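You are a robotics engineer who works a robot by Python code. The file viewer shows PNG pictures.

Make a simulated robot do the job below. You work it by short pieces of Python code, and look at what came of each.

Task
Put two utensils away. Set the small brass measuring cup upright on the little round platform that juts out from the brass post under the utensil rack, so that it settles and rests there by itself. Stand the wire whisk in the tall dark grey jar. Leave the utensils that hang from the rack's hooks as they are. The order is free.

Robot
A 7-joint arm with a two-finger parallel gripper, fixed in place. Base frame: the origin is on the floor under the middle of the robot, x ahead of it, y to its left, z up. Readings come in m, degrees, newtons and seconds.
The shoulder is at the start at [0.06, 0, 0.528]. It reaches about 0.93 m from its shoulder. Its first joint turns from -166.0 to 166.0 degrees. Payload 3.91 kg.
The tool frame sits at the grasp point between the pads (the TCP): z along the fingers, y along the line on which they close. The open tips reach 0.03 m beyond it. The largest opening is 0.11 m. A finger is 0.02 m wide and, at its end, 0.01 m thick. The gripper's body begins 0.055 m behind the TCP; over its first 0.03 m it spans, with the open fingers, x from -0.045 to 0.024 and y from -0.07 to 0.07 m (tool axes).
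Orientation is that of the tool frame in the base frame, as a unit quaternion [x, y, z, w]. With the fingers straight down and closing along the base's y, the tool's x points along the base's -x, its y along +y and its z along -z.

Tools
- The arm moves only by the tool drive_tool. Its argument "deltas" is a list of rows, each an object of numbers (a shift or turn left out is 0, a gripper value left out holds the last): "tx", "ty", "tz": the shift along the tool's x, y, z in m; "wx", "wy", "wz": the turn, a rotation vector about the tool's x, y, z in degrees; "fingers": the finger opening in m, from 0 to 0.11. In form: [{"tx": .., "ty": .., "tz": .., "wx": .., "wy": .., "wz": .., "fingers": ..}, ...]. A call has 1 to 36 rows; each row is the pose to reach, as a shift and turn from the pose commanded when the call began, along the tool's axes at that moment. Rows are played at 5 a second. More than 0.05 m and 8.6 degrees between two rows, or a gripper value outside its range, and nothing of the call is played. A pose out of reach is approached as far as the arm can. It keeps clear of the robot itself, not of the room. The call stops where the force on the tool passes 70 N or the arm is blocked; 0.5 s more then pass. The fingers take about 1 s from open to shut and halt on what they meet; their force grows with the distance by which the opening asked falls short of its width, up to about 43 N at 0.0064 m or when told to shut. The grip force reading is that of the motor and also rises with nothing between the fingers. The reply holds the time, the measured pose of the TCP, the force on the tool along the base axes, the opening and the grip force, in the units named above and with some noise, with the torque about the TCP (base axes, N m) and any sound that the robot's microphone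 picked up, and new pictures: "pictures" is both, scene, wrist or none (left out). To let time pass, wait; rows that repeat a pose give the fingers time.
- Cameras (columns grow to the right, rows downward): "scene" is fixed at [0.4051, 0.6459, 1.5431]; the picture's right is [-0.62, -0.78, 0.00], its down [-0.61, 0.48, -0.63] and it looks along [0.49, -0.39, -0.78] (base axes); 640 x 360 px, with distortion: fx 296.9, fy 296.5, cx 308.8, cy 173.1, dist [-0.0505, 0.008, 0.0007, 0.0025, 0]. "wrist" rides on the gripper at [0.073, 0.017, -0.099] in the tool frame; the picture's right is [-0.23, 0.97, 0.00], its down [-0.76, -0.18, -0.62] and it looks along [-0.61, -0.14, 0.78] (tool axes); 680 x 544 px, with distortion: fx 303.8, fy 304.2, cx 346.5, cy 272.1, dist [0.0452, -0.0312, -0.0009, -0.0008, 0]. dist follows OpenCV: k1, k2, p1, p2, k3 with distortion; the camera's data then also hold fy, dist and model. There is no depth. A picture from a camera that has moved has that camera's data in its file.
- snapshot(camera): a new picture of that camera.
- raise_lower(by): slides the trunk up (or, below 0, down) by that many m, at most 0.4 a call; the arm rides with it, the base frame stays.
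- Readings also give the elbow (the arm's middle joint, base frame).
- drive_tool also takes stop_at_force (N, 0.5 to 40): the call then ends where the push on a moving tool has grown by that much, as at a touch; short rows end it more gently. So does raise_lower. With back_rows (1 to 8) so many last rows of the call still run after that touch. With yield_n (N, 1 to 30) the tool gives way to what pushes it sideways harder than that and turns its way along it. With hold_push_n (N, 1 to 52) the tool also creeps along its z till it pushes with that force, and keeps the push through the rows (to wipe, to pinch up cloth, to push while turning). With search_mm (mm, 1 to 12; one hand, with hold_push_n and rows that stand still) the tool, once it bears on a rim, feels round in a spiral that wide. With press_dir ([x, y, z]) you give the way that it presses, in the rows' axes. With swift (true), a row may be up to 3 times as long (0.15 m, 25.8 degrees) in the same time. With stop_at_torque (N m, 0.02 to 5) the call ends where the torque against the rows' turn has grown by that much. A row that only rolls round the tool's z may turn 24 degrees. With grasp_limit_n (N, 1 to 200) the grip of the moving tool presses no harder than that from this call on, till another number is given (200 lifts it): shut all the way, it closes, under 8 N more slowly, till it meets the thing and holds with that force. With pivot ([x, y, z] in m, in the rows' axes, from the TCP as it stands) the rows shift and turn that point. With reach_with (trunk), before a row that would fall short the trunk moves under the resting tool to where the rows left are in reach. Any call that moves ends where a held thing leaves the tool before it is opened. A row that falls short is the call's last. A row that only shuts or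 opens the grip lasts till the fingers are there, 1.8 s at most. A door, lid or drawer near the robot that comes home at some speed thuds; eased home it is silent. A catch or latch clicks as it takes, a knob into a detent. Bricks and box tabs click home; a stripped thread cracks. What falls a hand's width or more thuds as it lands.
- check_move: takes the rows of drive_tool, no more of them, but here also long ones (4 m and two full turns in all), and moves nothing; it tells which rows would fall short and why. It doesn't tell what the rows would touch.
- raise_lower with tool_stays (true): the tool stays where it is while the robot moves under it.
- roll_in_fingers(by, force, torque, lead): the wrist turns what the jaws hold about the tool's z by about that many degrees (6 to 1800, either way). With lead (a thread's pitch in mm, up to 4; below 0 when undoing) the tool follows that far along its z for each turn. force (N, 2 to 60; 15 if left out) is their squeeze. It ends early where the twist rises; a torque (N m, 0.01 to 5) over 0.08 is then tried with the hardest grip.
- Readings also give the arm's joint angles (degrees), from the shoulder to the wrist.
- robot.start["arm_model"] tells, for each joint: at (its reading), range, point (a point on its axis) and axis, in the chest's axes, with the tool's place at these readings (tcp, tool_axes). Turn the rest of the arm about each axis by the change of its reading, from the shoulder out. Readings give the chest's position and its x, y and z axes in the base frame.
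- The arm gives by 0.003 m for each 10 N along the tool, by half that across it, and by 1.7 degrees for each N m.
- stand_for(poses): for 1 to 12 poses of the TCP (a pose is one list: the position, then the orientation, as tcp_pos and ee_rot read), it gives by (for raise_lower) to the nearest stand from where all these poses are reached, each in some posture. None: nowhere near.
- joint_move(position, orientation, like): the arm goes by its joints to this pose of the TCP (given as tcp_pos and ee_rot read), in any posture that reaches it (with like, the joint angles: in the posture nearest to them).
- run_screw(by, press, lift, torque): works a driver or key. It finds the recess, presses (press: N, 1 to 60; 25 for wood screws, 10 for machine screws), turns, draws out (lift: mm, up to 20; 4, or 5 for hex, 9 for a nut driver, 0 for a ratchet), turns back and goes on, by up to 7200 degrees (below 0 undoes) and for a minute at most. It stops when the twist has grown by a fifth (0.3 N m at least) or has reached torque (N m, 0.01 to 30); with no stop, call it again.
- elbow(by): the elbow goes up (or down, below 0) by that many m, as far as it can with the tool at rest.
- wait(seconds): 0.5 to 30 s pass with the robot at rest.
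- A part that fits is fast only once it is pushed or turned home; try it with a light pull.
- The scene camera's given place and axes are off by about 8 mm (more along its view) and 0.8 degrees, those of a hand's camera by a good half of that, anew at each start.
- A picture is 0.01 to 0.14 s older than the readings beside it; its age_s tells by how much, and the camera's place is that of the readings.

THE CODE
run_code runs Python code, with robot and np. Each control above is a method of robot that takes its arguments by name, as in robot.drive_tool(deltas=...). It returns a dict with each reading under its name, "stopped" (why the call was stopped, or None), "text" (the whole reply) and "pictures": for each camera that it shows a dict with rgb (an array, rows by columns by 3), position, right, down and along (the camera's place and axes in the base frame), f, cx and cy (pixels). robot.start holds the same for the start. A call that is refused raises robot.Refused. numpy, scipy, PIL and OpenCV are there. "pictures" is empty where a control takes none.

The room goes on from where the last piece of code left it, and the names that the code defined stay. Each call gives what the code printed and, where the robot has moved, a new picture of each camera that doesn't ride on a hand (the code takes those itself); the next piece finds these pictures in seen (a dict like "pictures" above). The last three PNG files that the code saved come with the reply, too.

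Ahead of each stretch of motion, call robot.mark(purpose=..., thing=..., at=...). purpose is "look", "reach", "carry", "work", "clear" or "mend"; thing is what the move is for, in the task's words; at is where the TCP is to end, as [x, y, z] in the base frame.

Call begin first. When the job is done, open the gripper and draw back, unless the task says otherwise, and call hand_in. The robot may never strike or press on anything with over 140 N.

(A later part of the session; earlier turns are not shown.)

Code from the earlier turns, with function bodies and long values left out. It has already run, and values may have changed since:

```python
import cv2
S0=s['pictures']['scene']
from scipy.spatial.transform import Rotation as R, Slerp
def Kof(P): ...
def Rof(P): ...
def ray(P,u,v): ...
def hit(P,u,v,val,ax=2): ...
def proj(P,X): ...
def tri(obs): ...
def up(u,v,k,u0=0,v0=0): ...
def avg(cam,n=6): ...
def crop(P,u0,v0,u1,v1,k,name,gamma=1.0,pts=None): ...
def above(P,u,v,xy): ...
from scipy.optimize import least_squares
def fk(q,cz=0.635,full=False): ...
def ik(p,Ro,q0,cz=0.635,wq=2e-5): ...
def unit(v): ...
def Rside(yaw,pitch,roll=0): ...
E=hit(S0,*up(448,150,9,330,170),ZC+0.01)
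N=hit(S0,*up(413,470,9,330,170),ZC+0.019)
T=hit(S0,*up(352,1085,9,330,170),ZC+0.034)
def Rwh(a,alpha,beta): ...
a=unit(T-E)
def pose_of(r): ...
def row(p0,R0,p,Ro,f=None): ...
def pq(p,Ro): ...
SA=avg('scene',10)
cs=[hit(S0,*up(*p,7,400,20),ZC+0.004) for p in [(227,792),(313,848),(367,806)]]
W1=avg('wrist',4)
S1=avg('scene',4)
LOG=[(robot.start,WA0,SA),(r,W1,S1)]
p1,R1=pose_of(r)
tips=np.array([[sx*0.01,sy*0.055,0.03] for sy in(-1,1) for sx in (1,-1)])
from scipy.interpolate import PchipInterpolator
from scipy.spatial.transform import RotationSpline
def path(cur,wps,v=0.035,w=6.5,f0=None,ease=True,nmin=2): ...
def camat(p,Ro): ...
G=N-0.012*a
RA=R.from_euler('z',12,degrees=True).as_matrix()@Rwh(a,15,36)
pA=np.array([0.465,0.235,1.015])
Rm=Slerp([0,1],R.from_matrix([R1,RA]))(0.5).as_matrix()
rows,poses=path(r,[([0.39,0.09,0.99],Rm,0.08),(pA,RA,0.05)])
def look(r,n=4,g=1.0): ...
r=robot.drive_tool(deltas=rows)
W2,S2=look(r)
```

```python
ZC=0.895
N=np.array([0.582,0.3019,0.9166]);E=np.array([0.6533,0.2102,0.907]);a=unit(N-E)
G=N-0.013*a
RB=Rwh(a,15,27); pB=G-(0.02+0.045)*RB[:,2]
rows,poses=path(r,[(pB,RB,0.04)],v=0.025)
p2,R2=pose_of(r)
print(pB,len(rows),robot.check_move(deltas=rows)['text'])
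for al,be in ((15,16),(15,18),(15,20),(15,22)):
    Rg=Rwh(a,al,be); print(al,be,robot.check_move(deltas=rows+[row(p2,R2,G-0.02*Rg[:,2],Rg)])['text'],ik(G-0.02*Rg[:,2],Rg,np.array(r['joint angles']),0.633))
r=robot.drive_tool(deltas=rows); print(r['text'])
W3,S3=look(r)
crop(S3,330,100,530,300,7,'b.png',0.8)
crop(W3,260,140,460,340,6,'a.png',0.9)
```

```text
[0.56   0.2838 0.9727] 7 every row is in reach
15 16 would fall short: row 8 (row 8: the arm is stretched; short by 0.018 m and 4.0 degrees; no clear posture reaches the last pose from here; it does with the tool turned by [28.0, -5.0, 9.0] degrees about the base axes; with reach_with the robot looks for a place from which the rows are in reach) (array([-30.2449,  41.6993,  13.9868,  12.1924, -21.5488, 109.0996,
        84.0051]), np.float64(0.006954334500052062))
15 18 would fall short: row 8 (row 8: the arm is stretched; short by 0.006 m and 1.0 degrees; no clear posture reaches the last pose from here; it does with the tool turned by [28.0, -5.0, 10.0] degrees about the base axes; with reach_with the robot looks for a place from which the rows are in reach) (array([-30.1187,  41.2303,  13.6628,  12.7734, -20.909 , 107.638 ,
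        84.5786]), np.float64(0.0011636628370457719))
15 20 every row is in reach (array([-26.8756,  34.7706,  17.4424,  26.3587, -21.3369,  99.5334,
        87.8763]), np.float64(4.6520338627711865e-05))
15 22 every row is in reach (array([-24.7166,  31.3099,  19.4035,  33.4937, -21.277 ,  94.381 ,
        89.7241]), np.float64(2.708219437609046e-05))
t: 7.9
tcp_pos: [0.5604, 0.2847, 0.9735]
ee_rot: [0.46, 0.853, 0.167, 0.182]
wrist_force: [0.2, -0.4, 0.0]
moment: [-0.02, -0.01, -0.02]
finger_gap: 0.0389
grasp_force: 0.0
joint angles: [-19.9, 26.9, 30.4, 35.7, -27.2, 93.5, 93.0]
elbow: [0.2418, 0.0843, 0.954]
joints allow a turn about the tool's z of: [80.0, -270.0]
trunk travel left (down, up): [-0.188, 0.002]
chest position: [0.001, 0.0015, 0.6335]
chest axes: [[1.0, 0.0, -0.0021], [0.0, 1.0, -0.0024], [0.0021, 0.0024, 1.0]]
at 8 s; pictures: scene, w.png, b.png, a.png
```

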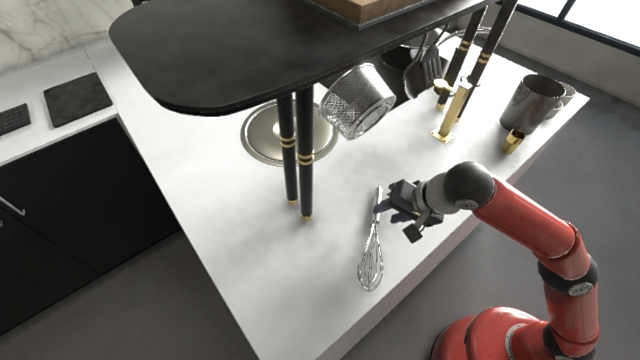

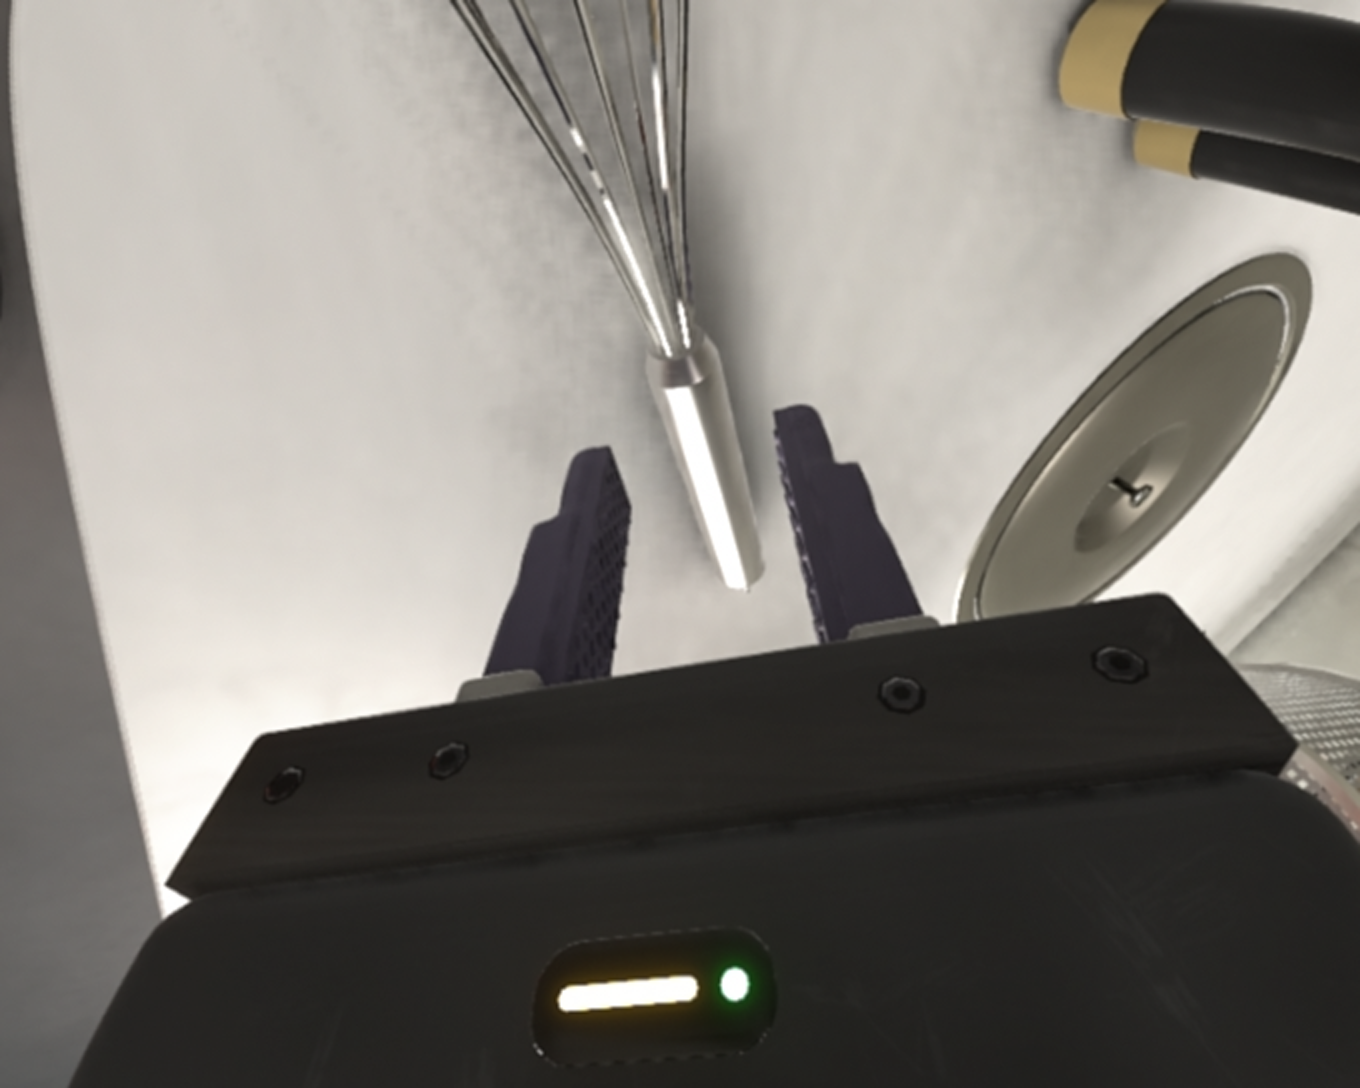

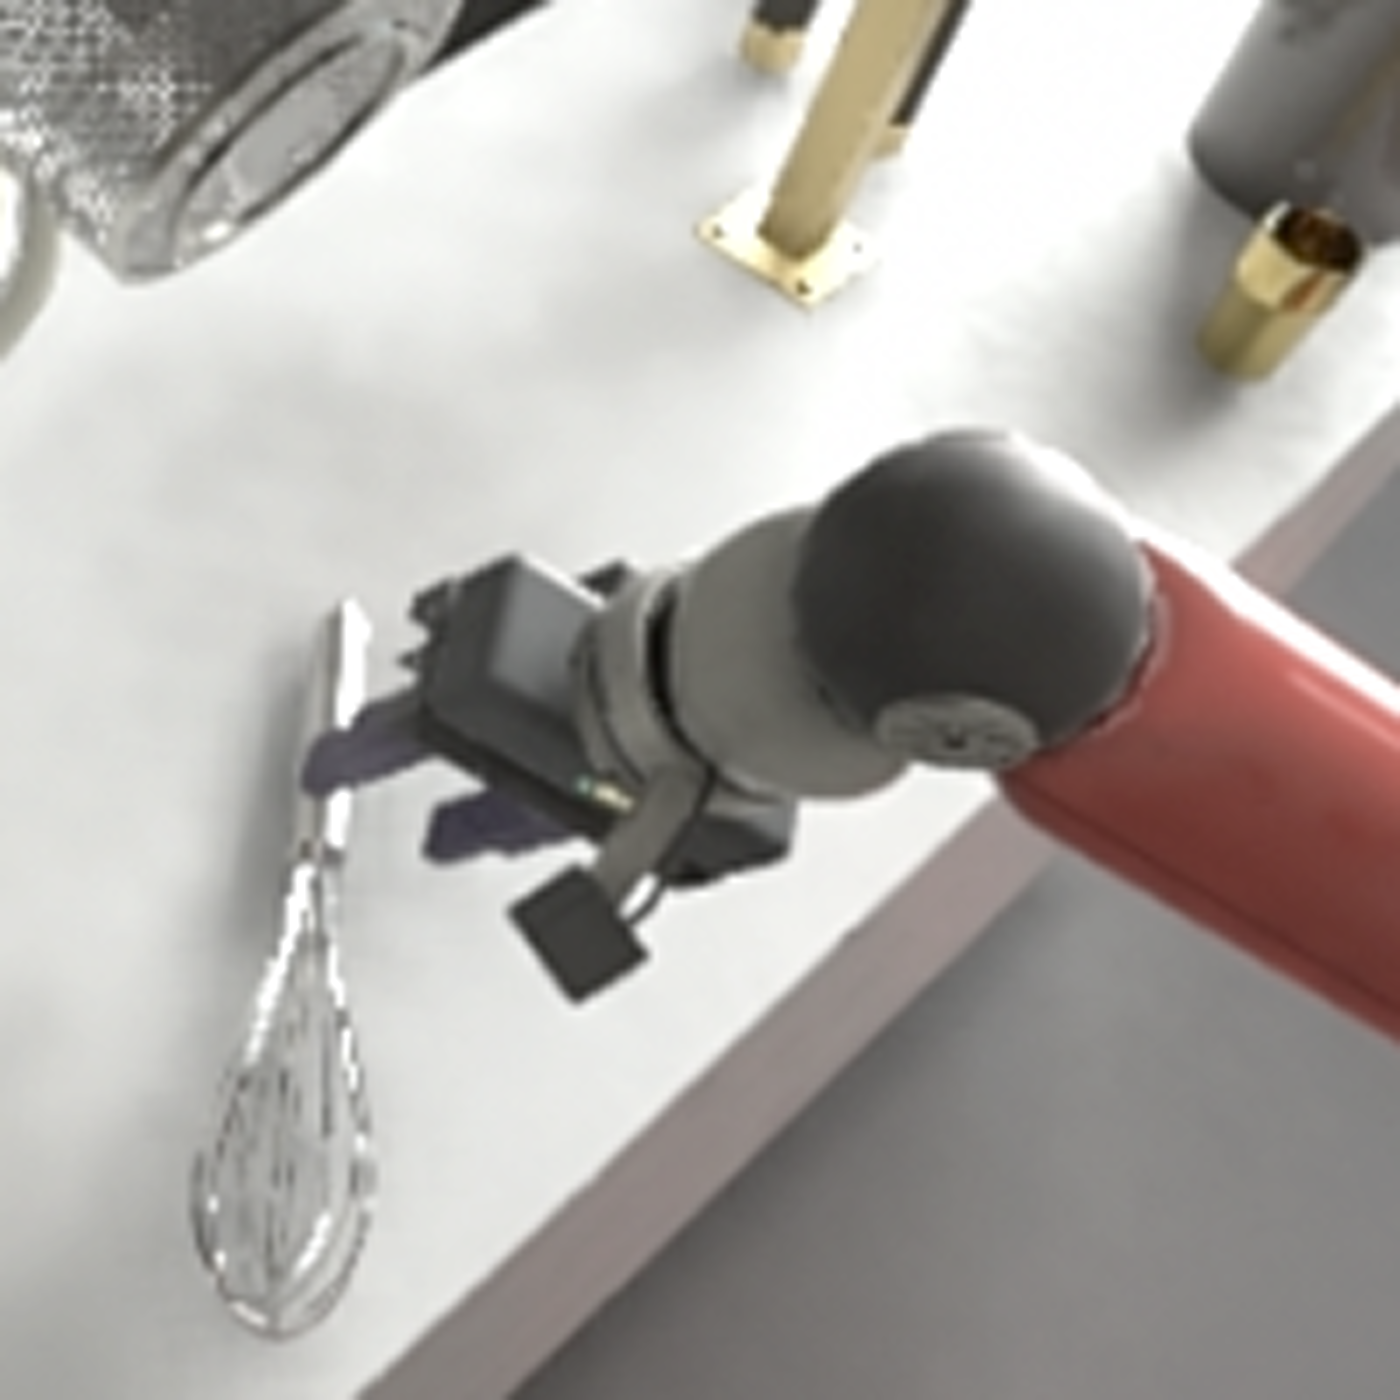

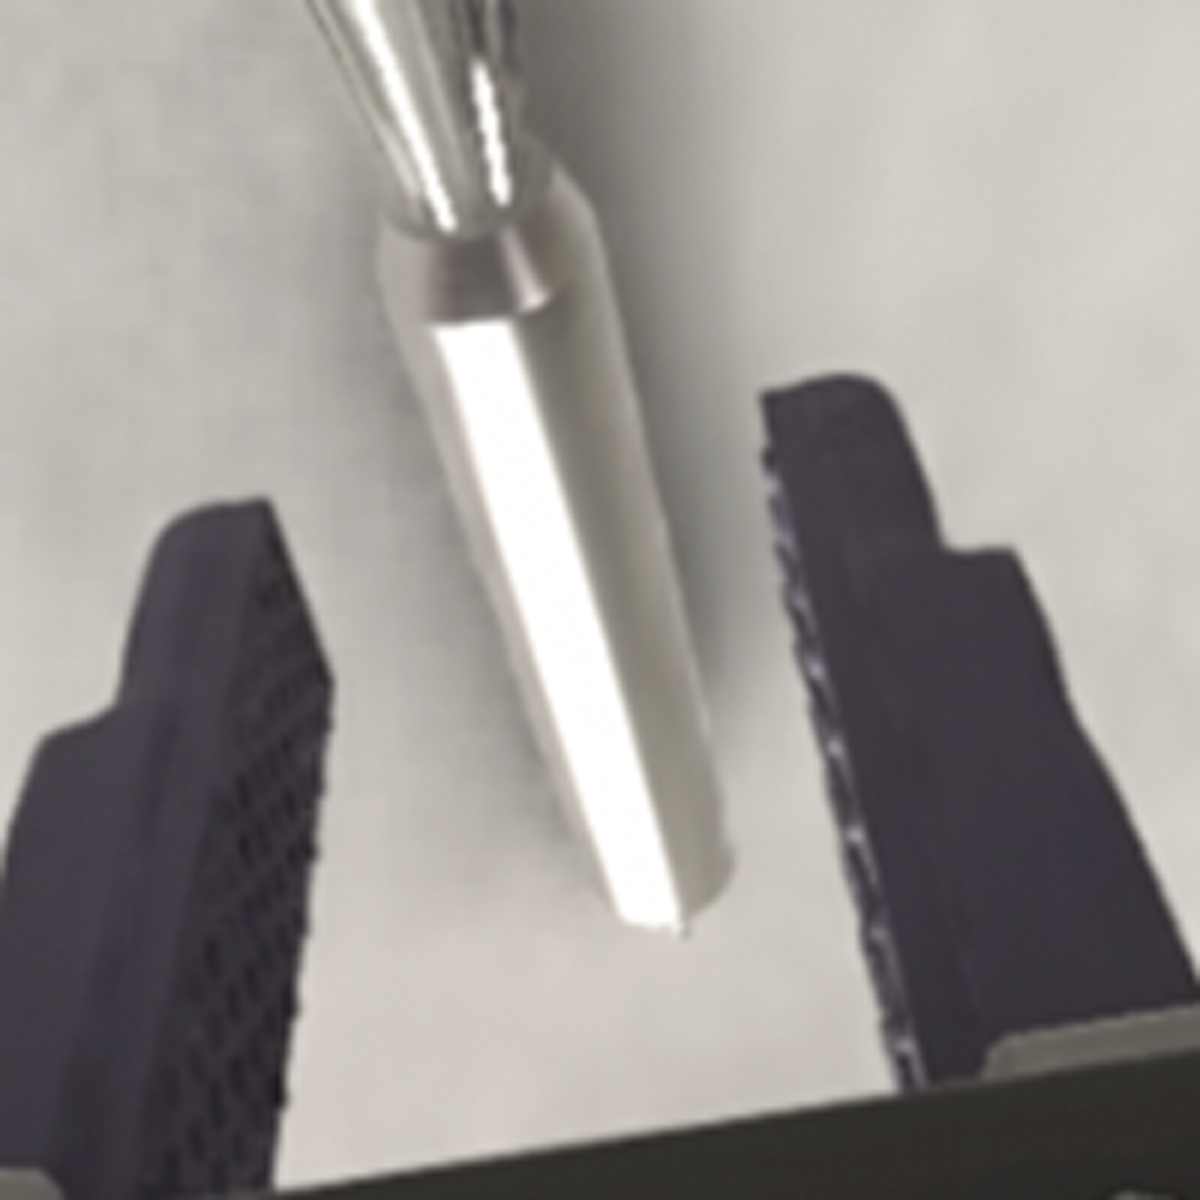

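```python
def corr(P,c):
    Q=dict(P); Rc=Rof(P); Q['position']=np.array(P['position'])+Rc@c[:3]; Rn=Rc@R.from_rotvec(c[3:6]).as_matrix()
    Q['right'],Q['down'],Q['along']=Rn.T; return Q
def u_(k,u0=0,v0=0): return lambda u,v: np.array(up(u,v,k,u0,v0))
f1,f2,f3,h2,s3,s9,s7=u_(5,200,170),u_(7,260,120),u_(6,260,140),u_(2),u_(3),u_(9,480,140),u_(7,330,100)
FT=[(1,1,-1,f1(188,333)),(1,-1,-1,f1(267,477)),(1,1,1,f1(1316,92)),(1,-1,1,f1(1313,283)),(2,1,-1,f2(245,735)),(2,-1,-1,f2(326,948)),(2,1,1,f2(961,583)),(3,1,-1,f3(268,496)),(3,-1,-1,f3(334,682)),(3,1,1,f3(760,394))]
ST=[(1,[.01,.06,.03],s9(455,848)),(1,[-.01,.06,.03],s9(393,798)),(2,[0,.029,.03],s7(680,820)),(2,[0,-.029,.03],s7(805,892)),(3,[0,.024,.03],s7(320,768)),(3,[0,-.024,.03],s7(440,835))]
WP={'neck':[(2,f2(1035,160),.7),(3,f3(472,185),.7),('s',u_(9,330,170)(413,472),.7)],
 'end':[(2,f2(975,915),1.5),(3,f3(665,880),1.5),('s',u_(9,330,170)(447,180),1)],
 'knob':[(2,h2(1027,502),.5),(3,h2(1142,492),.5)],
 'L1':[(2,h2(1062,168),1),(3,h2(1147,58),2),('s',u_(12,270,130)(440,990),.6)],
 'fR':[(0,h2(300,337),1.5),(1,h2(330,315),1.5),(2,h2(100,715),2)],
 'fL':[(0,h2(1270,98),1.5),(1,h2(1215,92),1.5)]}
ED=[(0,h2(10,1083))]+[(1,h2(*p)) for p in [(2,820),(200,797),(1280,640),(1355,629)]]+[(2,h2(*p)) for p in [(549,2),(440,383),(340,718)]]+[(3,h2(*p)) for p in [(12,100),(85,550),(160,910)]]+[('s',s3(*p)) for p in [(945,1079),(1400,655),(1770,295)]]
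def snap(P,q,n):
    g=cv2.GaussianBlur(P['rgb'].astype(np.float32).mean(2),(0,0),0.7); n=unit(n); ts=np.arange(-4,4.01,.1)
    from scipy.ndimage import map_coordinates
    v=map_coordinates(g,[q[1]+ts*n[1],q[0]+ts*n[0]],order=3,mode='nearest'); d=np.abs(np.gradient(v)); return q+n*ts[d.argmax()]
ED=[(i,snap(SA if i=='s' else LOG[i][1],q,[0,1] if i in(0,1) else [1,0])) for i,q in ED[:-1]]+ED[-1:]
extra=lambda X,zc:[]
def BA(verbose=True):
    global cw,cs,X,ZC,XE
    names=list(WP); raw=lambda i: SA if i=='s' else LOG[i][1]
    x0=np.r_[np.zeros(12),0.03,0.01,0,0.456,0.895,0,np.concatenate([tri([(raw(i),*q) for i,q,_ in WP[n]])[0] for n in names])]
    def f(x,show=False):
        cw,cs=x[:6],x[6:12]; tz,hw,go,xe,zc,yw=x[12:18]; X=dict(zip(names,x[18:].reshape(-1,3)))
        C={i:corr(LOG[i][1],cw) for i in range(len(LOG))}; C['s']=corr(SA,cs)
        res=[cw[:3]/0.003,cw[3:]/np.radians(.35),cs[:3]/[.005,.005,.009],cs[3:]/np.radians(.55),[(tz-.03)/.0008,(hw-.01)/.0005,go/.0007,yw/0.004]]
        for i,sx,sy,q in FT:
            p,Ro=pose_of(LOG[i][0]); res.append((proj(C[i],p+Ro@[sx*hw,sy*(LOG[i][0]['finger_gap']/2+go),tz])[0]-q)/0.8)
        for i,t,q in ST:
            p,Ro=pose_of(LOG[i][0]); res.append((proj(C['s'],p+Ro@t)[0]-q)/0.8)
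        for n in names:
            for i,q,sg in WP[n]:
                res.append((proj(C[i],X[n])[0]-q)/sg)
            if show: print(n,X[n],[z.round(1) for z in res[-len(WP[n]):]])
        for i,q in ED:
            o,d=ray(C[i],*q); nn=unit(np.cross(np.array([xe,0,zc])-o,[yw,1,0])); res.append([nn@d*300/0.8])
        res.append([X['fR'][2]/.003,X['fL'][2]/.003]); res.append(extra(X,zc))
        return np.concatenate(res)
    s=least_squares(f,x0,loss='soft_l1',f_scale=2,x_scale=0.01); x=s.x
    sd=np.sqrt(np.diag(np.linalg.inv(s.jac.T@s.jac)))
    cw,cs=x[:6],x[6:12]; X=dict(zip(names,x[18:].reshape(-1,3))); XE,ZC=x[15:17]
    f(x,True); print('cw',cw[:3],np.degrees(cw[3:]),'cs',cs[:3],np.degrees(cs[3:])); print(x[12:18],sd[12:21],'rms',np.sqrt(np.mean(s.fun**2)))
BA()
print('dia',np.linalg.norm(corr(W3,cw)['position']-X['neck'])*np.arccos(ray(W3,*f3(378,275))[1]@ray(W3,*f3(598,215))[1]))
print('tip',hit(corr(SA,cs),*up(352,1085,9,330,170),ZC+0.038))
```

```text
neck [0.5763 0.3082 0.9178] [array([0.4, 0.7]), array([-0.2, -0. ]), array([-0.6,  3.5])]
end [0.646  0.2172 0.9097] [array([-0.2, -0.7]), array([-0.1,  0.2]), array([ 0.2, -0.9])]
knob [0.9946 0.2621 0.904 ] [array([0.3, 0.2]), array([-0.2, -0.2])]
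L1 [0.7032 0.4165 0.9215] [array([-0.9, -0.3]), array([ 0.9, -0.1]), array([ 0.3, -0.5])]
fR [ 0.4527 -0.6805 -0.0001] [array([ 0.1, -0.4]), array([ 0.5, -0.6]), array([0.8, 1.7])]
fL [0.4544 0.6676 0.    ] [array([-0. ,  0.1]), array([ 0. , -0.1])]
cw [-0.0016  0.0003 -0.0063] [ 0.0271  0.2104 -0.0228] cs [-0.0006  0.0018 -0.0027] [-0.0876  0.0012 -0.3283]
[ 0.0298  0.0098  0.0012  0.45    0.8996 -0.001 ] [0.0007 0.0002 0.0003 0.0009 0.0012 0.0023 0.001  0.0006 0.0013] rms 1.0382662044719253
dia 0.020720013325320464
tip [0.4742 0.4371 0.9376]
at 8 s; pictures: none, as the robot has not moved
```

```python
SC=corr(SA,cs); j=u_(12,490,65)
def circfit(P,pts,z):
    Q=np.array([hit(P,*q,z)[:2] for q in pts]); A=np.c_[2*Q,np.ones(len(Q))]; s=np.linalg.lstsq(A,(Q**2).sum(1),rcond=None)[0]
    rr=np.sqrt(s[2]+s[:2]@s[:2]); return s[:2],rr,np.abs(np.linalg.norm(Q-s[:2],axis=1)-rr).max()
rim=[j(*p) for p in [(400,180),(430,130),(520,116),(650,138),(770,190),(860,255),(893,320),(850,370),(750,380),(620,355),(490,300),(425,240)]]
bot=[j(*p) for p in [(115,665),(130,720),(180,770),(240,800),(450,842),(495,820)]]
print(circfit(SC,bot,0.9))
for z in (1.03,1.04,1.05,1.06): print(z,circfit(SC,rim,z))
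cup=hit(SC,*up(750,908,7,400,20),0.9); print('cup',cup, above(SC,*up(825,797,7,400,20),cup[:2]))
k14=u_(14,395,50)
post=(hit(SC,*k14(525,1163),0.904)+hit(SC,*k14(805,1193),0.904))/2; print(post, above(SC,*k14(990,497),post[:2]),hit(SC,*k14(640,460),post[1],1))
N=X['neck'];E=X['end'];a=unit(N-E);G=N-0.013*a
def low(p,Ro,gap):
    return min((p+Ro@[sx*.01,-(gap/2+.001+yy),zz])[2] for sx in(1,-1) for yy,zz in((0,.03),(.007,.03),(.01,.027)))
p3,R3=pose_of(r)
for al,be in ((15,20),(20,20),(20,19),(25,19)):
    Rg=Rwh(a,al,be); p=G-0.022*Rg[:,2]
    print(al,be,low(p,Rg,.03),low(p,Rg,.019),robot.check_move(deltas=[row(p3,R3,p,Rg)])['text'],ik(p,Rg,np.array(r['joint angles']),0.633)[0], 'cam',p+Rg@[.073,.017,-.099])
```

```text
(array([ 0.5519, -0.3404]), np.float64(0.05283537194484969), np.float64(0.001869327673717204))
1.03 (array([ 0.5589, -0.3846]), np.float64(0.05726529215158949), np.float64(0.0019136631943515031))
1.04 (array([ 0.5559, -0.3645]), np.float64(0.05615131921410365), np.float64(0.001876436997994023))
1.05 (array([ 0.5529, -0.3444]), np.float64(0.055037346276619686), np.float64(0.0018392108016381248))
1.06 (array([ 0.5498, -0.3243]), np.float64(0.05392337333913618), np.float64(0.0018019846052828928))
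cup [ 0.5105 -0.2054  0.9   ] [ 0.5127 -0.2051  0.965 ]
[ 0.6732 -0.0984  0.904 ] [ 0.6728 -0.0985  1.0836] [ 0.7414 -0.0984  1.0544]
15 20 0.8999202836098208 0.9017966570530522 every row is in reach [-25.2489  35.4112  28.2319  25.9316 -30.5842 101.1004  90.6975] cam [0.5127 0.3624 1.0218]
20 20 0.8992713159692887 0.90114768941252 every row is in reach [-27.1739  34.3683  26.264   28.556  -34.262   99.9547  91.9289] cam [0.5098 0.3713 1.0137]
20 19 0.899585196455343 0.9013713118374524 every row is in reach [-28.6206  36.3951  25.4934  24.2282 -34.9    102.691   90.407 ] cam [0.5111 0.3722 1.0139]
25 19 0.8990075273919887 0.9007936427740982 every row is in reach [-30.3404  35.2777  23.6936  27.41   -38.5344 101.3517  91.7972] cam [0.5088 0.3805 1.0051]
at 8 s; pictures: scene
```

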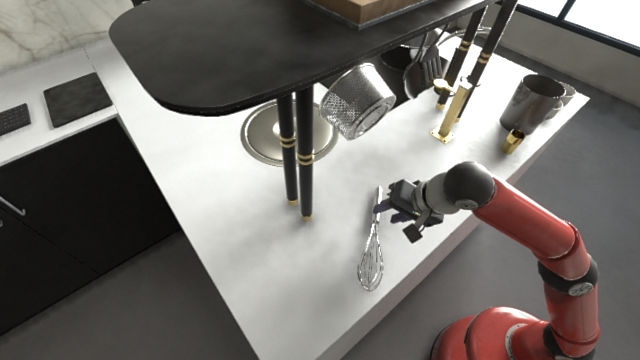

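```python
Rg=Rwh(a,20,20.5); pg=G-0.0245*Rg[:,2]
robot.mark(purpose='reach',thing='wire whisk',at=[float(v) for v in pg])
rows,poses=path(r,[(pg,Rg,0.031)],v=0.008,w=2)
print(pg,low(pg,Rg,.031),len(rows),robot.check_move(deltas=rows)['text'])
r=robot.drive_tool(deltas=rows,stop_at_force=6); print(r['text'])
W4,S4=look(r)
p4,R4=pose_of(r); print(p4-pg,R.from_matrix(Rg.T@R4).as_rotvec(degrees=True),R4.T@(G-p4),low(p4,R4,r['finger_gap']))
crop(corr(W4,cw),250,140,450,340,6,'a.png',0.9,pts=[N,G,E])
```

```text
[0.5736 0.2985 0.939 ] 0.9011973375658155 7 every row is in reach
t: 10.3
tcp_pos: [0.5741, 0.2982, 0.9397]
ee_rot: [0.464, 0.858, 0.099, 0.199]
wrist_force: [-1.3, -1.1, 0.2]
moment: [0.01, 0.0, 0.01]
finger_gap: 0.0302
grasp_force: 0.0
joint angles: [-26.0, 32.9, 26.7, 30.4, -33.5, 98.6, 92.3]
elbow: [0.2617, 0.1189, 0.9272]
joints allow a turn about the tool's z of: [80.0, -270.0]
trunk travel left (down, up): [-0.188, 0.002]
chest position: [0.0011, 0.0017, 0.6335]
chest axes: [[1.0, 0.0, -0.0023], [0.0, 1.0, -0.0027], [0.0023, 0.0027, 1.0]]
[ 0.0005 -0.0003  0.0007] [-0.3138  0.2241 -0.0029] [ 0.0005 -0.0006  0.0249] 0.9019844072409583
at 10 s; pictures: scene, w.png, a.png
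```

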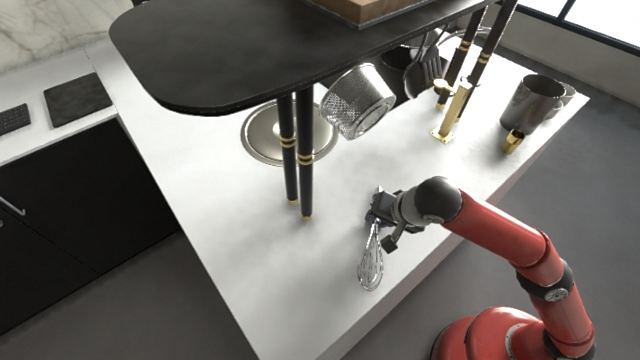

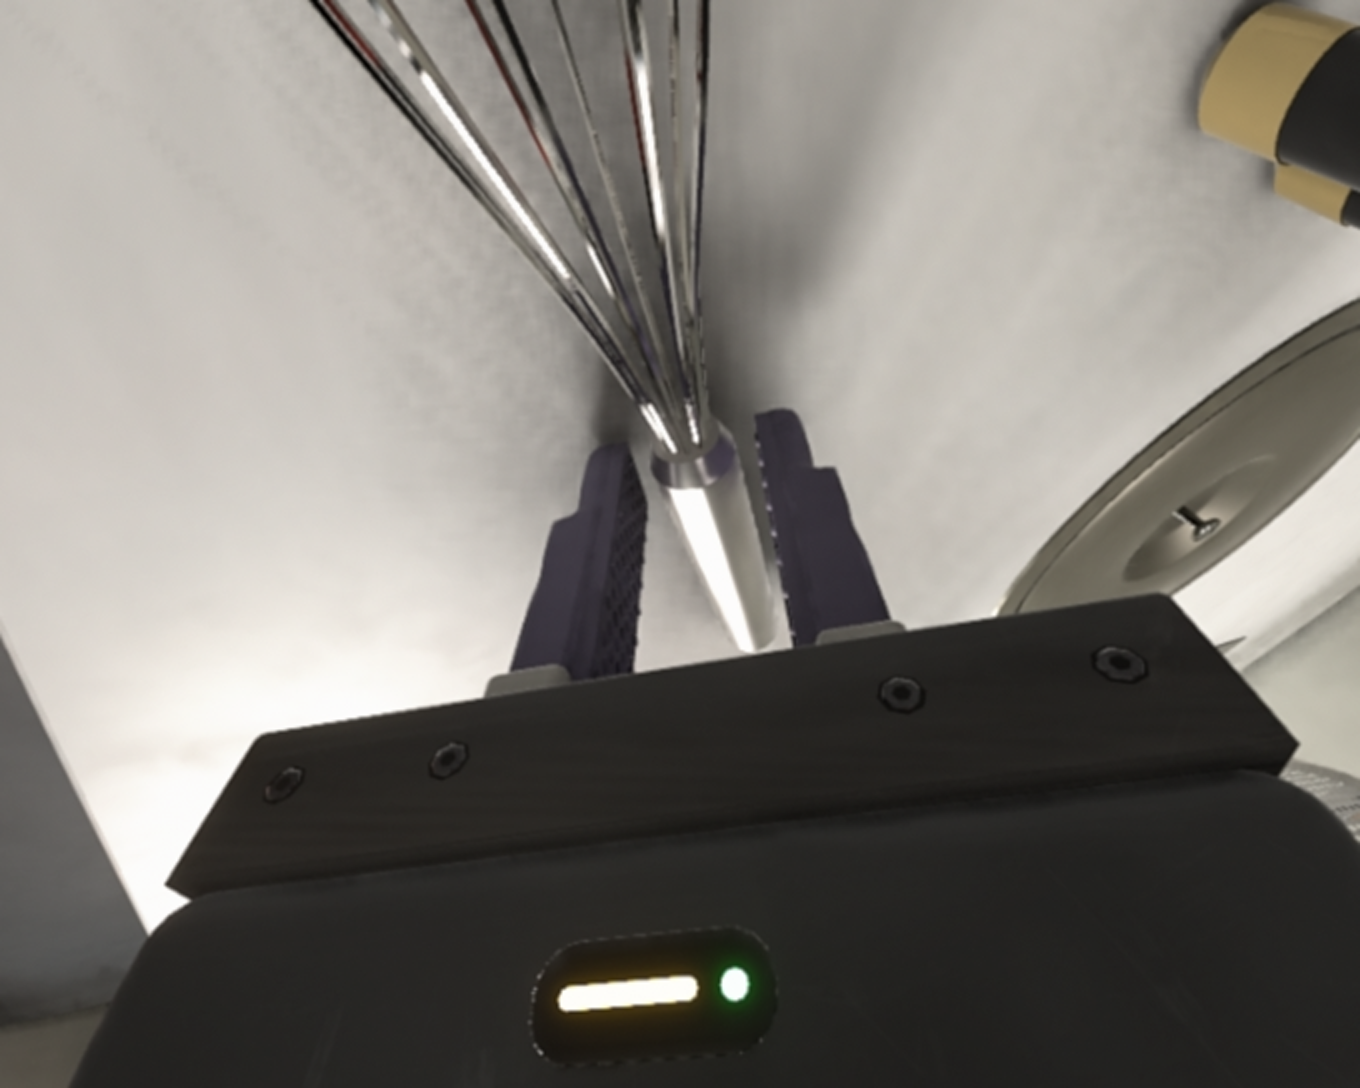

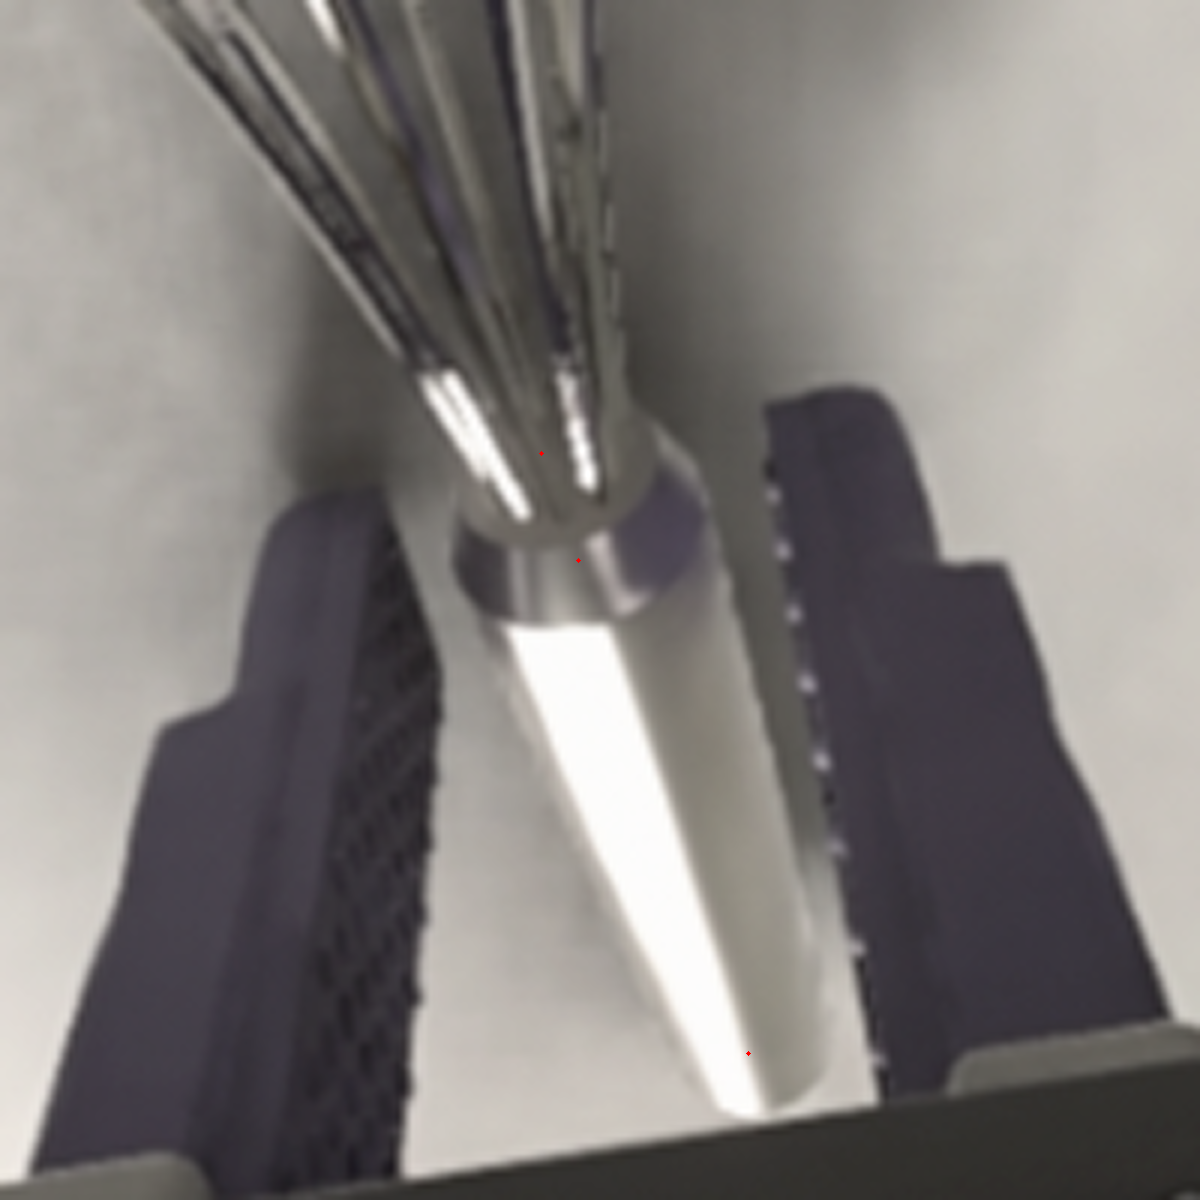

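```python
r=robot.drive_tool(deltas=[dict(tz=0.0025,tx=-0.0005,fingers=0.026),dict(tz=0.0035,tx=-0.0007,fingers=0.026),dict(tz=0.0035,tx=-0.0007,fingers=0.0)]); print(r['text'])
W5,S5=look(r)
p5,R5=pose_of(r); print(R5.T@(G-p5),low(p5,R5,r['finger_gap']))
crop(corr(W5,cw),250,140,450,340,6,'a.png',0.9,pts=[N,G,E])
```

```text
t: 11.2
tcp_pos: [0.5766, 0.297, 0.9378]
ee_rot: [0.465, 0.857, 0.097, 0.199]
wrist_force: [0.0, -0.3, 2.3]
moment: [-0.07, -0.04, 0.05]
finger_gap: 0.0192
grasp_force: 42.8
joint angles: [-26.0, 33.2, 26.6, 30.4, -33.6, 98.6, 92.2]
elbow: [0.264, 0.119, 0.9289]
joints allow a turn about the tool's z of: [80.0, -270.0]
trunk travel left (down, up): [-0.188, 0.002]
chest position: [0.0009, 0.0016, 0.6335]
chest axes: [[1.0, 0.0, -0.002], [0.0, 1.0, -0.0026], [0.002, 0.0026, 1.0]]
[ 0.0024 -0.0011  0.0221] 0.9020466491411285
at 11 s; pictures: scene, w.png, a.png
```

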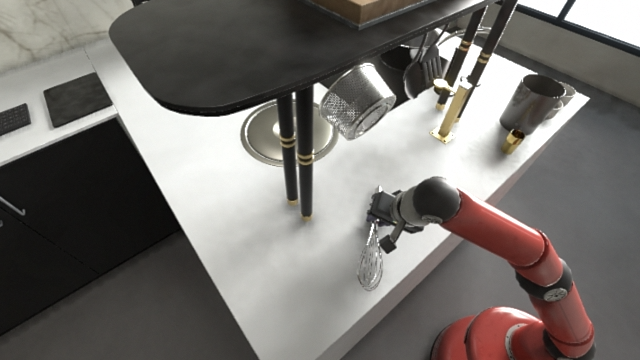

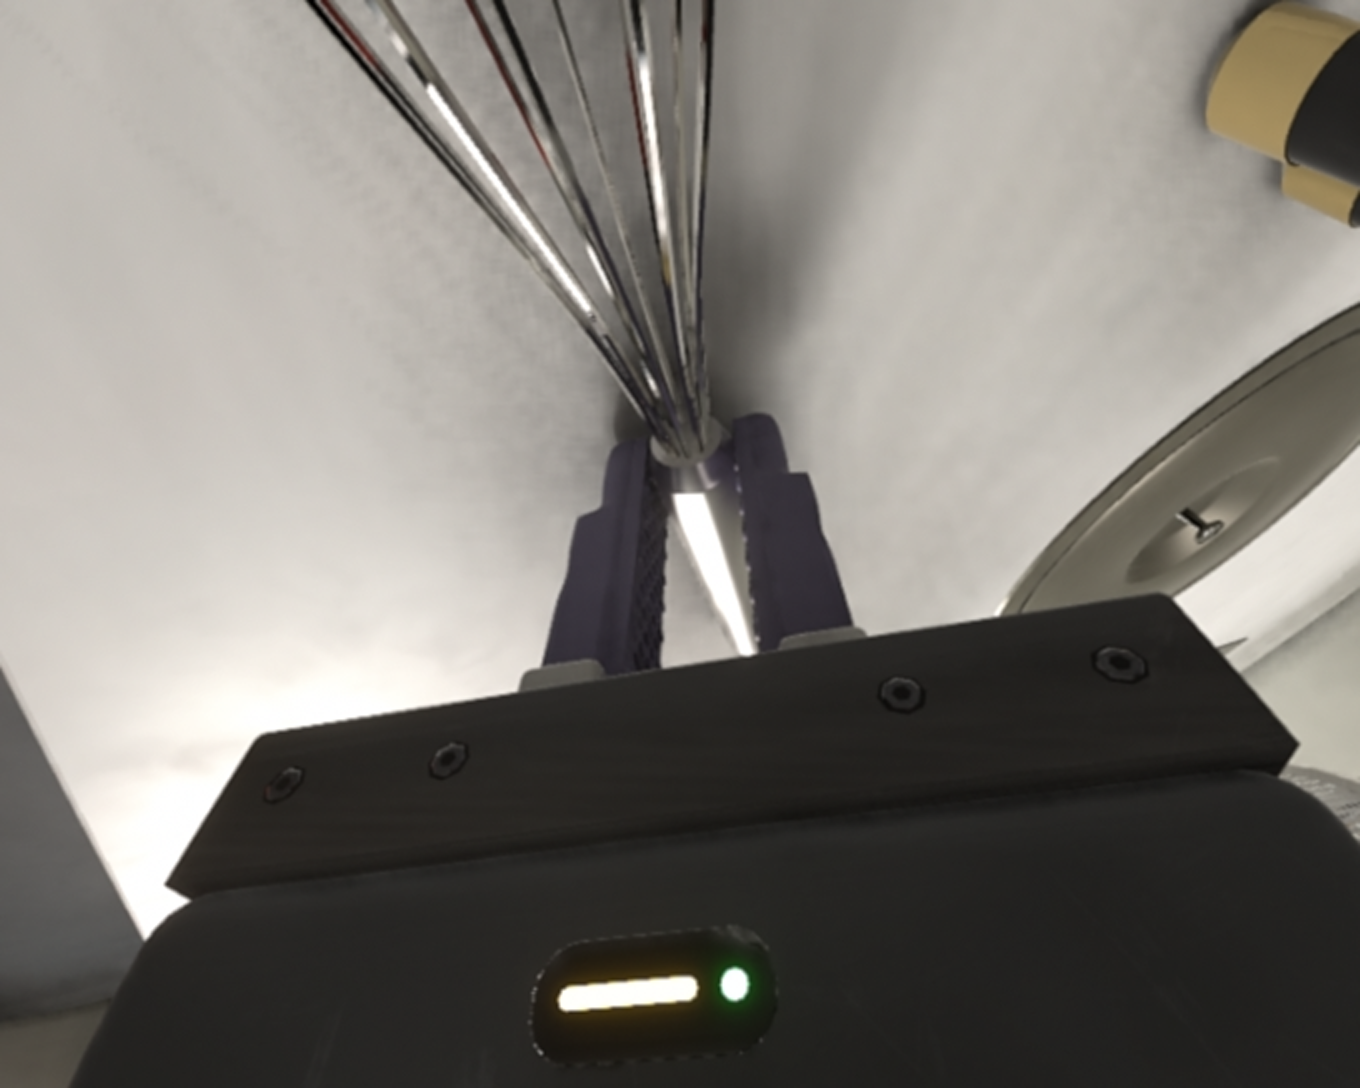

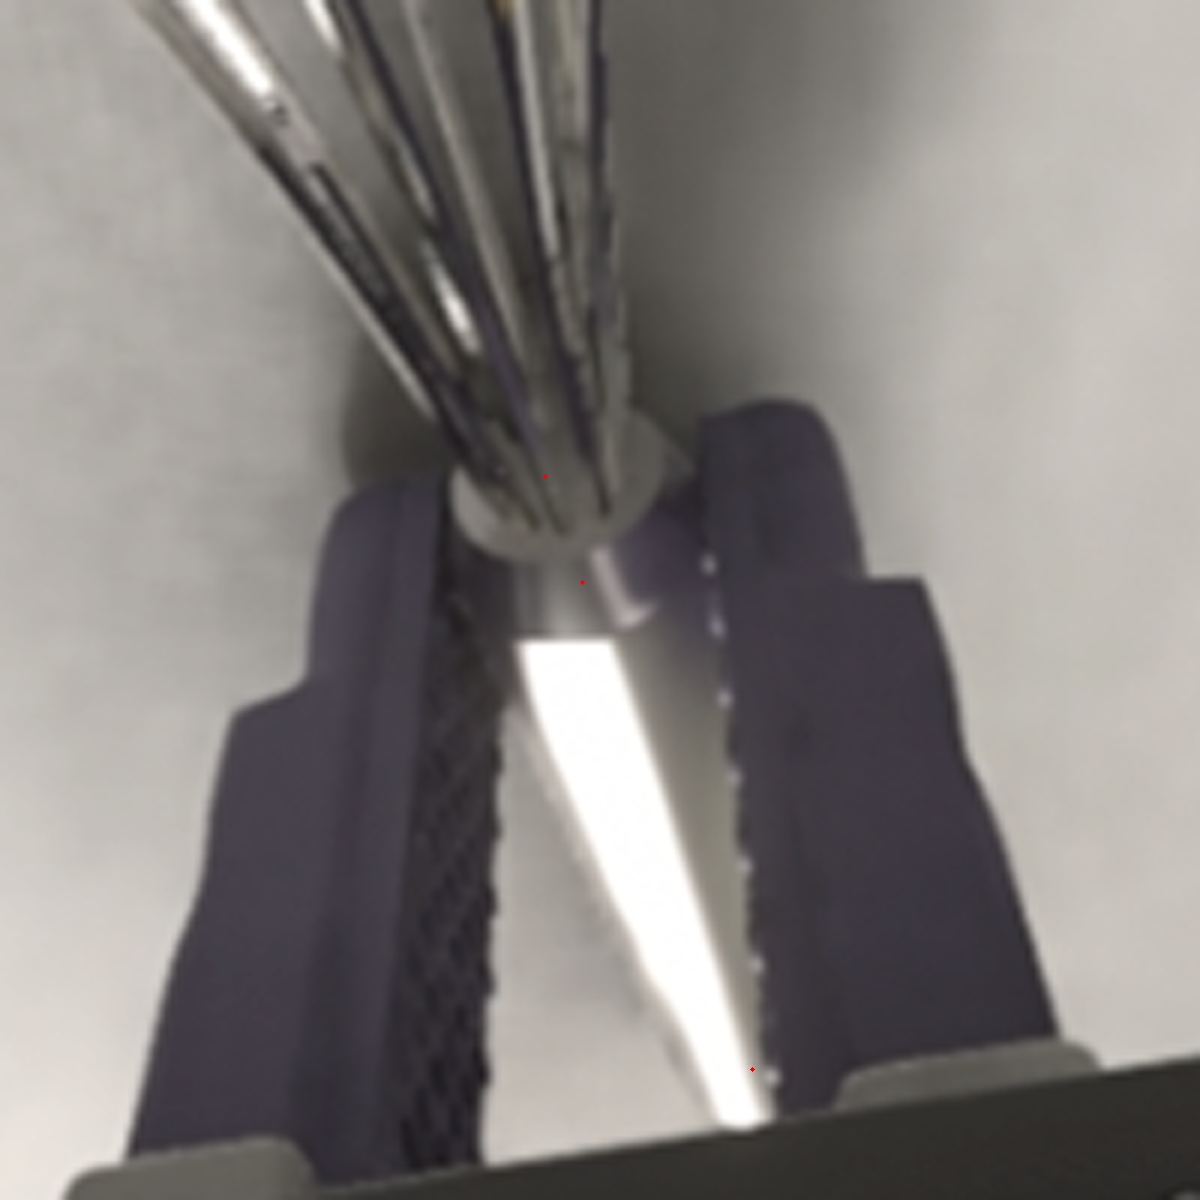

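```python
gt=np.array([0.002,0,0.0225]); at=unit((R5.T@a)*[1,0,1]); et=gt-0.104*at; tt=gt+0.18*at; print(at)
def wp(g,Ro,f=None): return (np.array(g)-Ro@gt,Ro,f)
JC=np.array([0.552,-0.340])
Ra=Rwh(a,20,36); Rc=Rside(14,18,-12); Rb=Slerp([0,1],R.from_matrix([Ra,Rc]))(0.5).as_matrix()
wps=[wp([0.555,0.28,0.985],Ra),wp([0.535,0.17,1.09],Rb),wp([0.54,0.0,1.155],Rc)]
rows,poses=path(r,wps,v=0.028,w=6)
print(len(rows),robot.check_move(deltas=rows)['text'])
q=np.array(r['joint angles'])
for p,Ro in poses:
    q,e=ik(p,Ro,q,0.633); print((p+Ro@et).round(3),(p+Ro@tt).round(3),q.round(),round(e,4))
for yaw in (-30,-20,-10,0):
    u=np.array([np.cos(np.radians(yaw)),np.sin(np.radians(yaw))])
    more=[wp([0.54,-0.18,1.175],Rside((14+yaw)/2,16,-6)),wp([*(JC-0.005*u),1.175],Rside(yaw,14)),wp([*(JC+0.005*u),1.10],Rside(yaw,30)),wp([*(JC+0.008*u),1.025],Rside(yaw,44))]
    print(yaw,robot.check_move(deltas=rows+[row(p5,R5,m[0],m[1]) for m in more])['text'])
    qq=q
    for m in more:
        qq,e=ik(m[0],m[1],qq,0.633); print('   ',qq.round(),round(e,4))
print(proj(camat(*poses[-1]),[[0.741,-0.098,1.054],[0.673,-0.098,1.084],[0.72,-0.03,1.15],[.552,-.34,1.05]]))
```

```text
[ 0.9402 -0.     -0.3406]
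22 every row is in reach
[0.644 0.214 0.918] [0.472 0.439 0.939] [-25.  31.  27.  33. -33.  97.  93.] 0.0
[0.635 0.211 0.937] [0.463 0.435 0.956] [-23.  27.  27.  38. -32.  92.  95.] 0.0
[0.624 0.204 0.961] [0.451 0.429 0.98 ] [-21.  21.  28.  45. -30.  86.  97.] 0.0
[0.617 0.196 0.98 ] [0.446 0.421 1.001] [-18.  17.  28.  50. -28.  81.  99.] 0.0
[0.612 0.186 0.994] [0.445 0.414 1.022] [-15.  13.  28.  53. -25.  77. 101.] 0.0
[0.605 0.174 1.004] [0.446 0.406 1.045] [-13.  10.  27.  55. -22.  73. 103.] 0.0
[0.598 0.161 1.011] [0.449 0.396 1.07 ] [-11.   8.  26.  56. -18.  71. 106.] 0.0
[0.591 0.148 1.016] [0.454 0.384 1.095] [ -9.   6.  25.  57. -15.  70. 109.] 0.0
[0.583 0.135 1.019] [0.46  0.37  1.121] [ -7.   5.  24.  57. -11.  69. 112.] 0.0
[0.576 0.122 1.02 ] [0.468 0.353 1.147] [ -5.   3.  22.  58.  -7.  68. 115.] 0.0
[0.569 0.11  1.022] [0.477 0.333 1.172] [ -3.   2.  21.  58.  -3.  68. 118.] 0.0
[0.563 0.099 1.023] [0.486 0.311 1.195] [ -1.   1.  19.  58.   1.  67. 121.] 0.0
[0.559 0.088 1.025] [0.494 0.287 1.217] [  1.   0.  17.  58.   4.  66. 124.] 0.0
[0.556 0.076 1.028] [0.501 0.261 1.237] [  2.  -1.  15.  59.   8.  65. 126.] 0.0
[0.553 0.064 1.031] [0.507 0.233 1.255] [  4.  -2.  13.  60.  12.  63. 129.] 0.0
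[0.551 0.052 1.034] [0.512 0.203 1.272] [  6.  -3.  11.  61.  15.  62. 131.] 0.0
[0.55  0.039 1.038] [0.516 0.172 1.287] [  7.  -4.   9.  61.  18.  60. 133.] 0.0
[0.549 0.025 1.042] [0.519 0.139 1.3  ] [  8.  -5.   7.  62.  21.  59. 135.] 0.0
[0.549 0.011 1.046] [0.522 0.105 1.312] [ 10.  -5.   5.  63.  24.  58. 137.] 0.0
[ 0.549 -0.004  1.05 ] [0.523 0.069 1.323] [ 11.  -6.   3.  64.  27.  56. 139.] 0.0
[ 0.549 -0.014  1.052] [0.524 0.045 1.329] [ 12.  -6.   2.  64.  29.  56. 141.] 0.0
[ 0.549 -0.019  1.053] [0.525 0.032 1.331] [ 13.  -6.   1.  64.  30.  55. 142.] 0.0
-30 every row is in reach
    [ 22.   0.  -8.  55.  26.  55. 152.] 0.0
    [ 27.  13. -18.  40.  18.  52. 169.] 0.0
    [ 27.  18. -18.  37.  17.  67. 170.] 0.0
    [ 27.  21. -18.  39.  15.  76. 171.] 0.0
-20 every row is in reach
    [ 24.   2.  -9.  53.  35.  59. 145.] 0.0
    [ 35.  16. -16.  36.  36.  58. 156.] 0.0
    [ 33.  20. -18.  33.  30.  71. 159.] 0.0
    [ 31.  22. -19.  36.  26.  79. 159.] 0.0
-10 every row is in reach
    [ 27.   4.  -9.  51.  43.  63. 139.] 0.0
    [ 44.  22. -12.  26.  49.  68. 149.] 0.0
    [ 41.  26. -15.  22.  42.  80. 152.] 0.0
    [ 36.  26. -17.  30.  35.  86. 151.] 0.0
0 would fall short: row 24, 25, 26 (row 24: the arm is stretched; short by 0.029 m and 2.0 degrees; no clear posture reaches the last pose from here; it does with the tool turned by [0.0, -30.0, 0.0] degrees about the base axes; with reach_with the robot looks for a place from which the rows are in reach)
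    [ 32.   6.  -8.  48.  50.  68. 135.] 0.0
    [ 51.  30.  -6.  12.  57.  77. 147.] 0.0091
    [ 47.  32. -10.  12.  49.  87. 148.] 0.0089
    [ 43.  35. -14.  12.  43.  96. 147.] 0.0024
[[484.7444 168.1035]
 [497.7679 189.776 ]
 [437.8841  68.3141]
 [767.9892 389.645 ]]
at 11 s; pictures: scene
```

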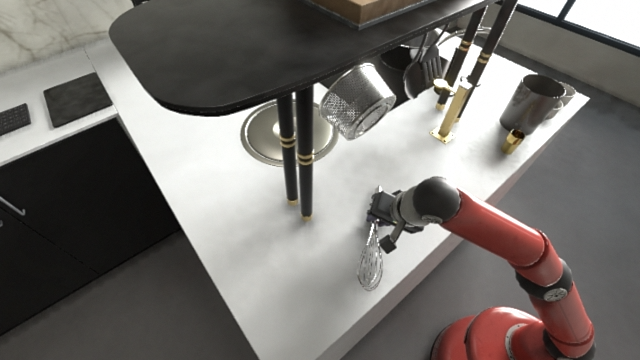

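```python
robot.mark(purpose='carry',thing='wire whisk',at=[0.544,-0.337,1.04])
r=robot.drive_tool(deltas=rows); print(r['text'])
W6,S6=look(r,6)
p6,R6=pose_of(r)
crop(corr(S6,cs),380,0,640,220,6,'b.png',0.9,pts=[p6+R6@t for t in (et,gt,tt)])
crop(W6,380,0,680,340,4,'a.png',0.9)
```

```text
t: 16.0
tcp_pos: [0.5194, -0.0062, 1.1591]
ee_rot: [0.79, 0.181, 0.586, -0.01]
wrist_force: [1.1, -0.5, -0.7]
moment: [-0.01, 0.04, 0.01]
finger_gap: 0.0192
grasp_force: 43.2
joint angles: [12.7, -5.8, 1.2, 64.0, 29.6, 55.5, 142.0]
elbow: [0.06, 0.0022, 1.0122]
joints allow a turn about the tool's z of: [30.0, -310.0]
trunk travel left (down, up): [-0.188, 0.002]
chest position: [0.0007, -0.0005, 0.6342]
chest axes: [[1.0, 0.0, -0.0008], [0.0, 1.0, -0.0009], [0.0008, 0.0009, 1.0]]
at 16 s; pictures: scene, w.png, b.png, a.png
```

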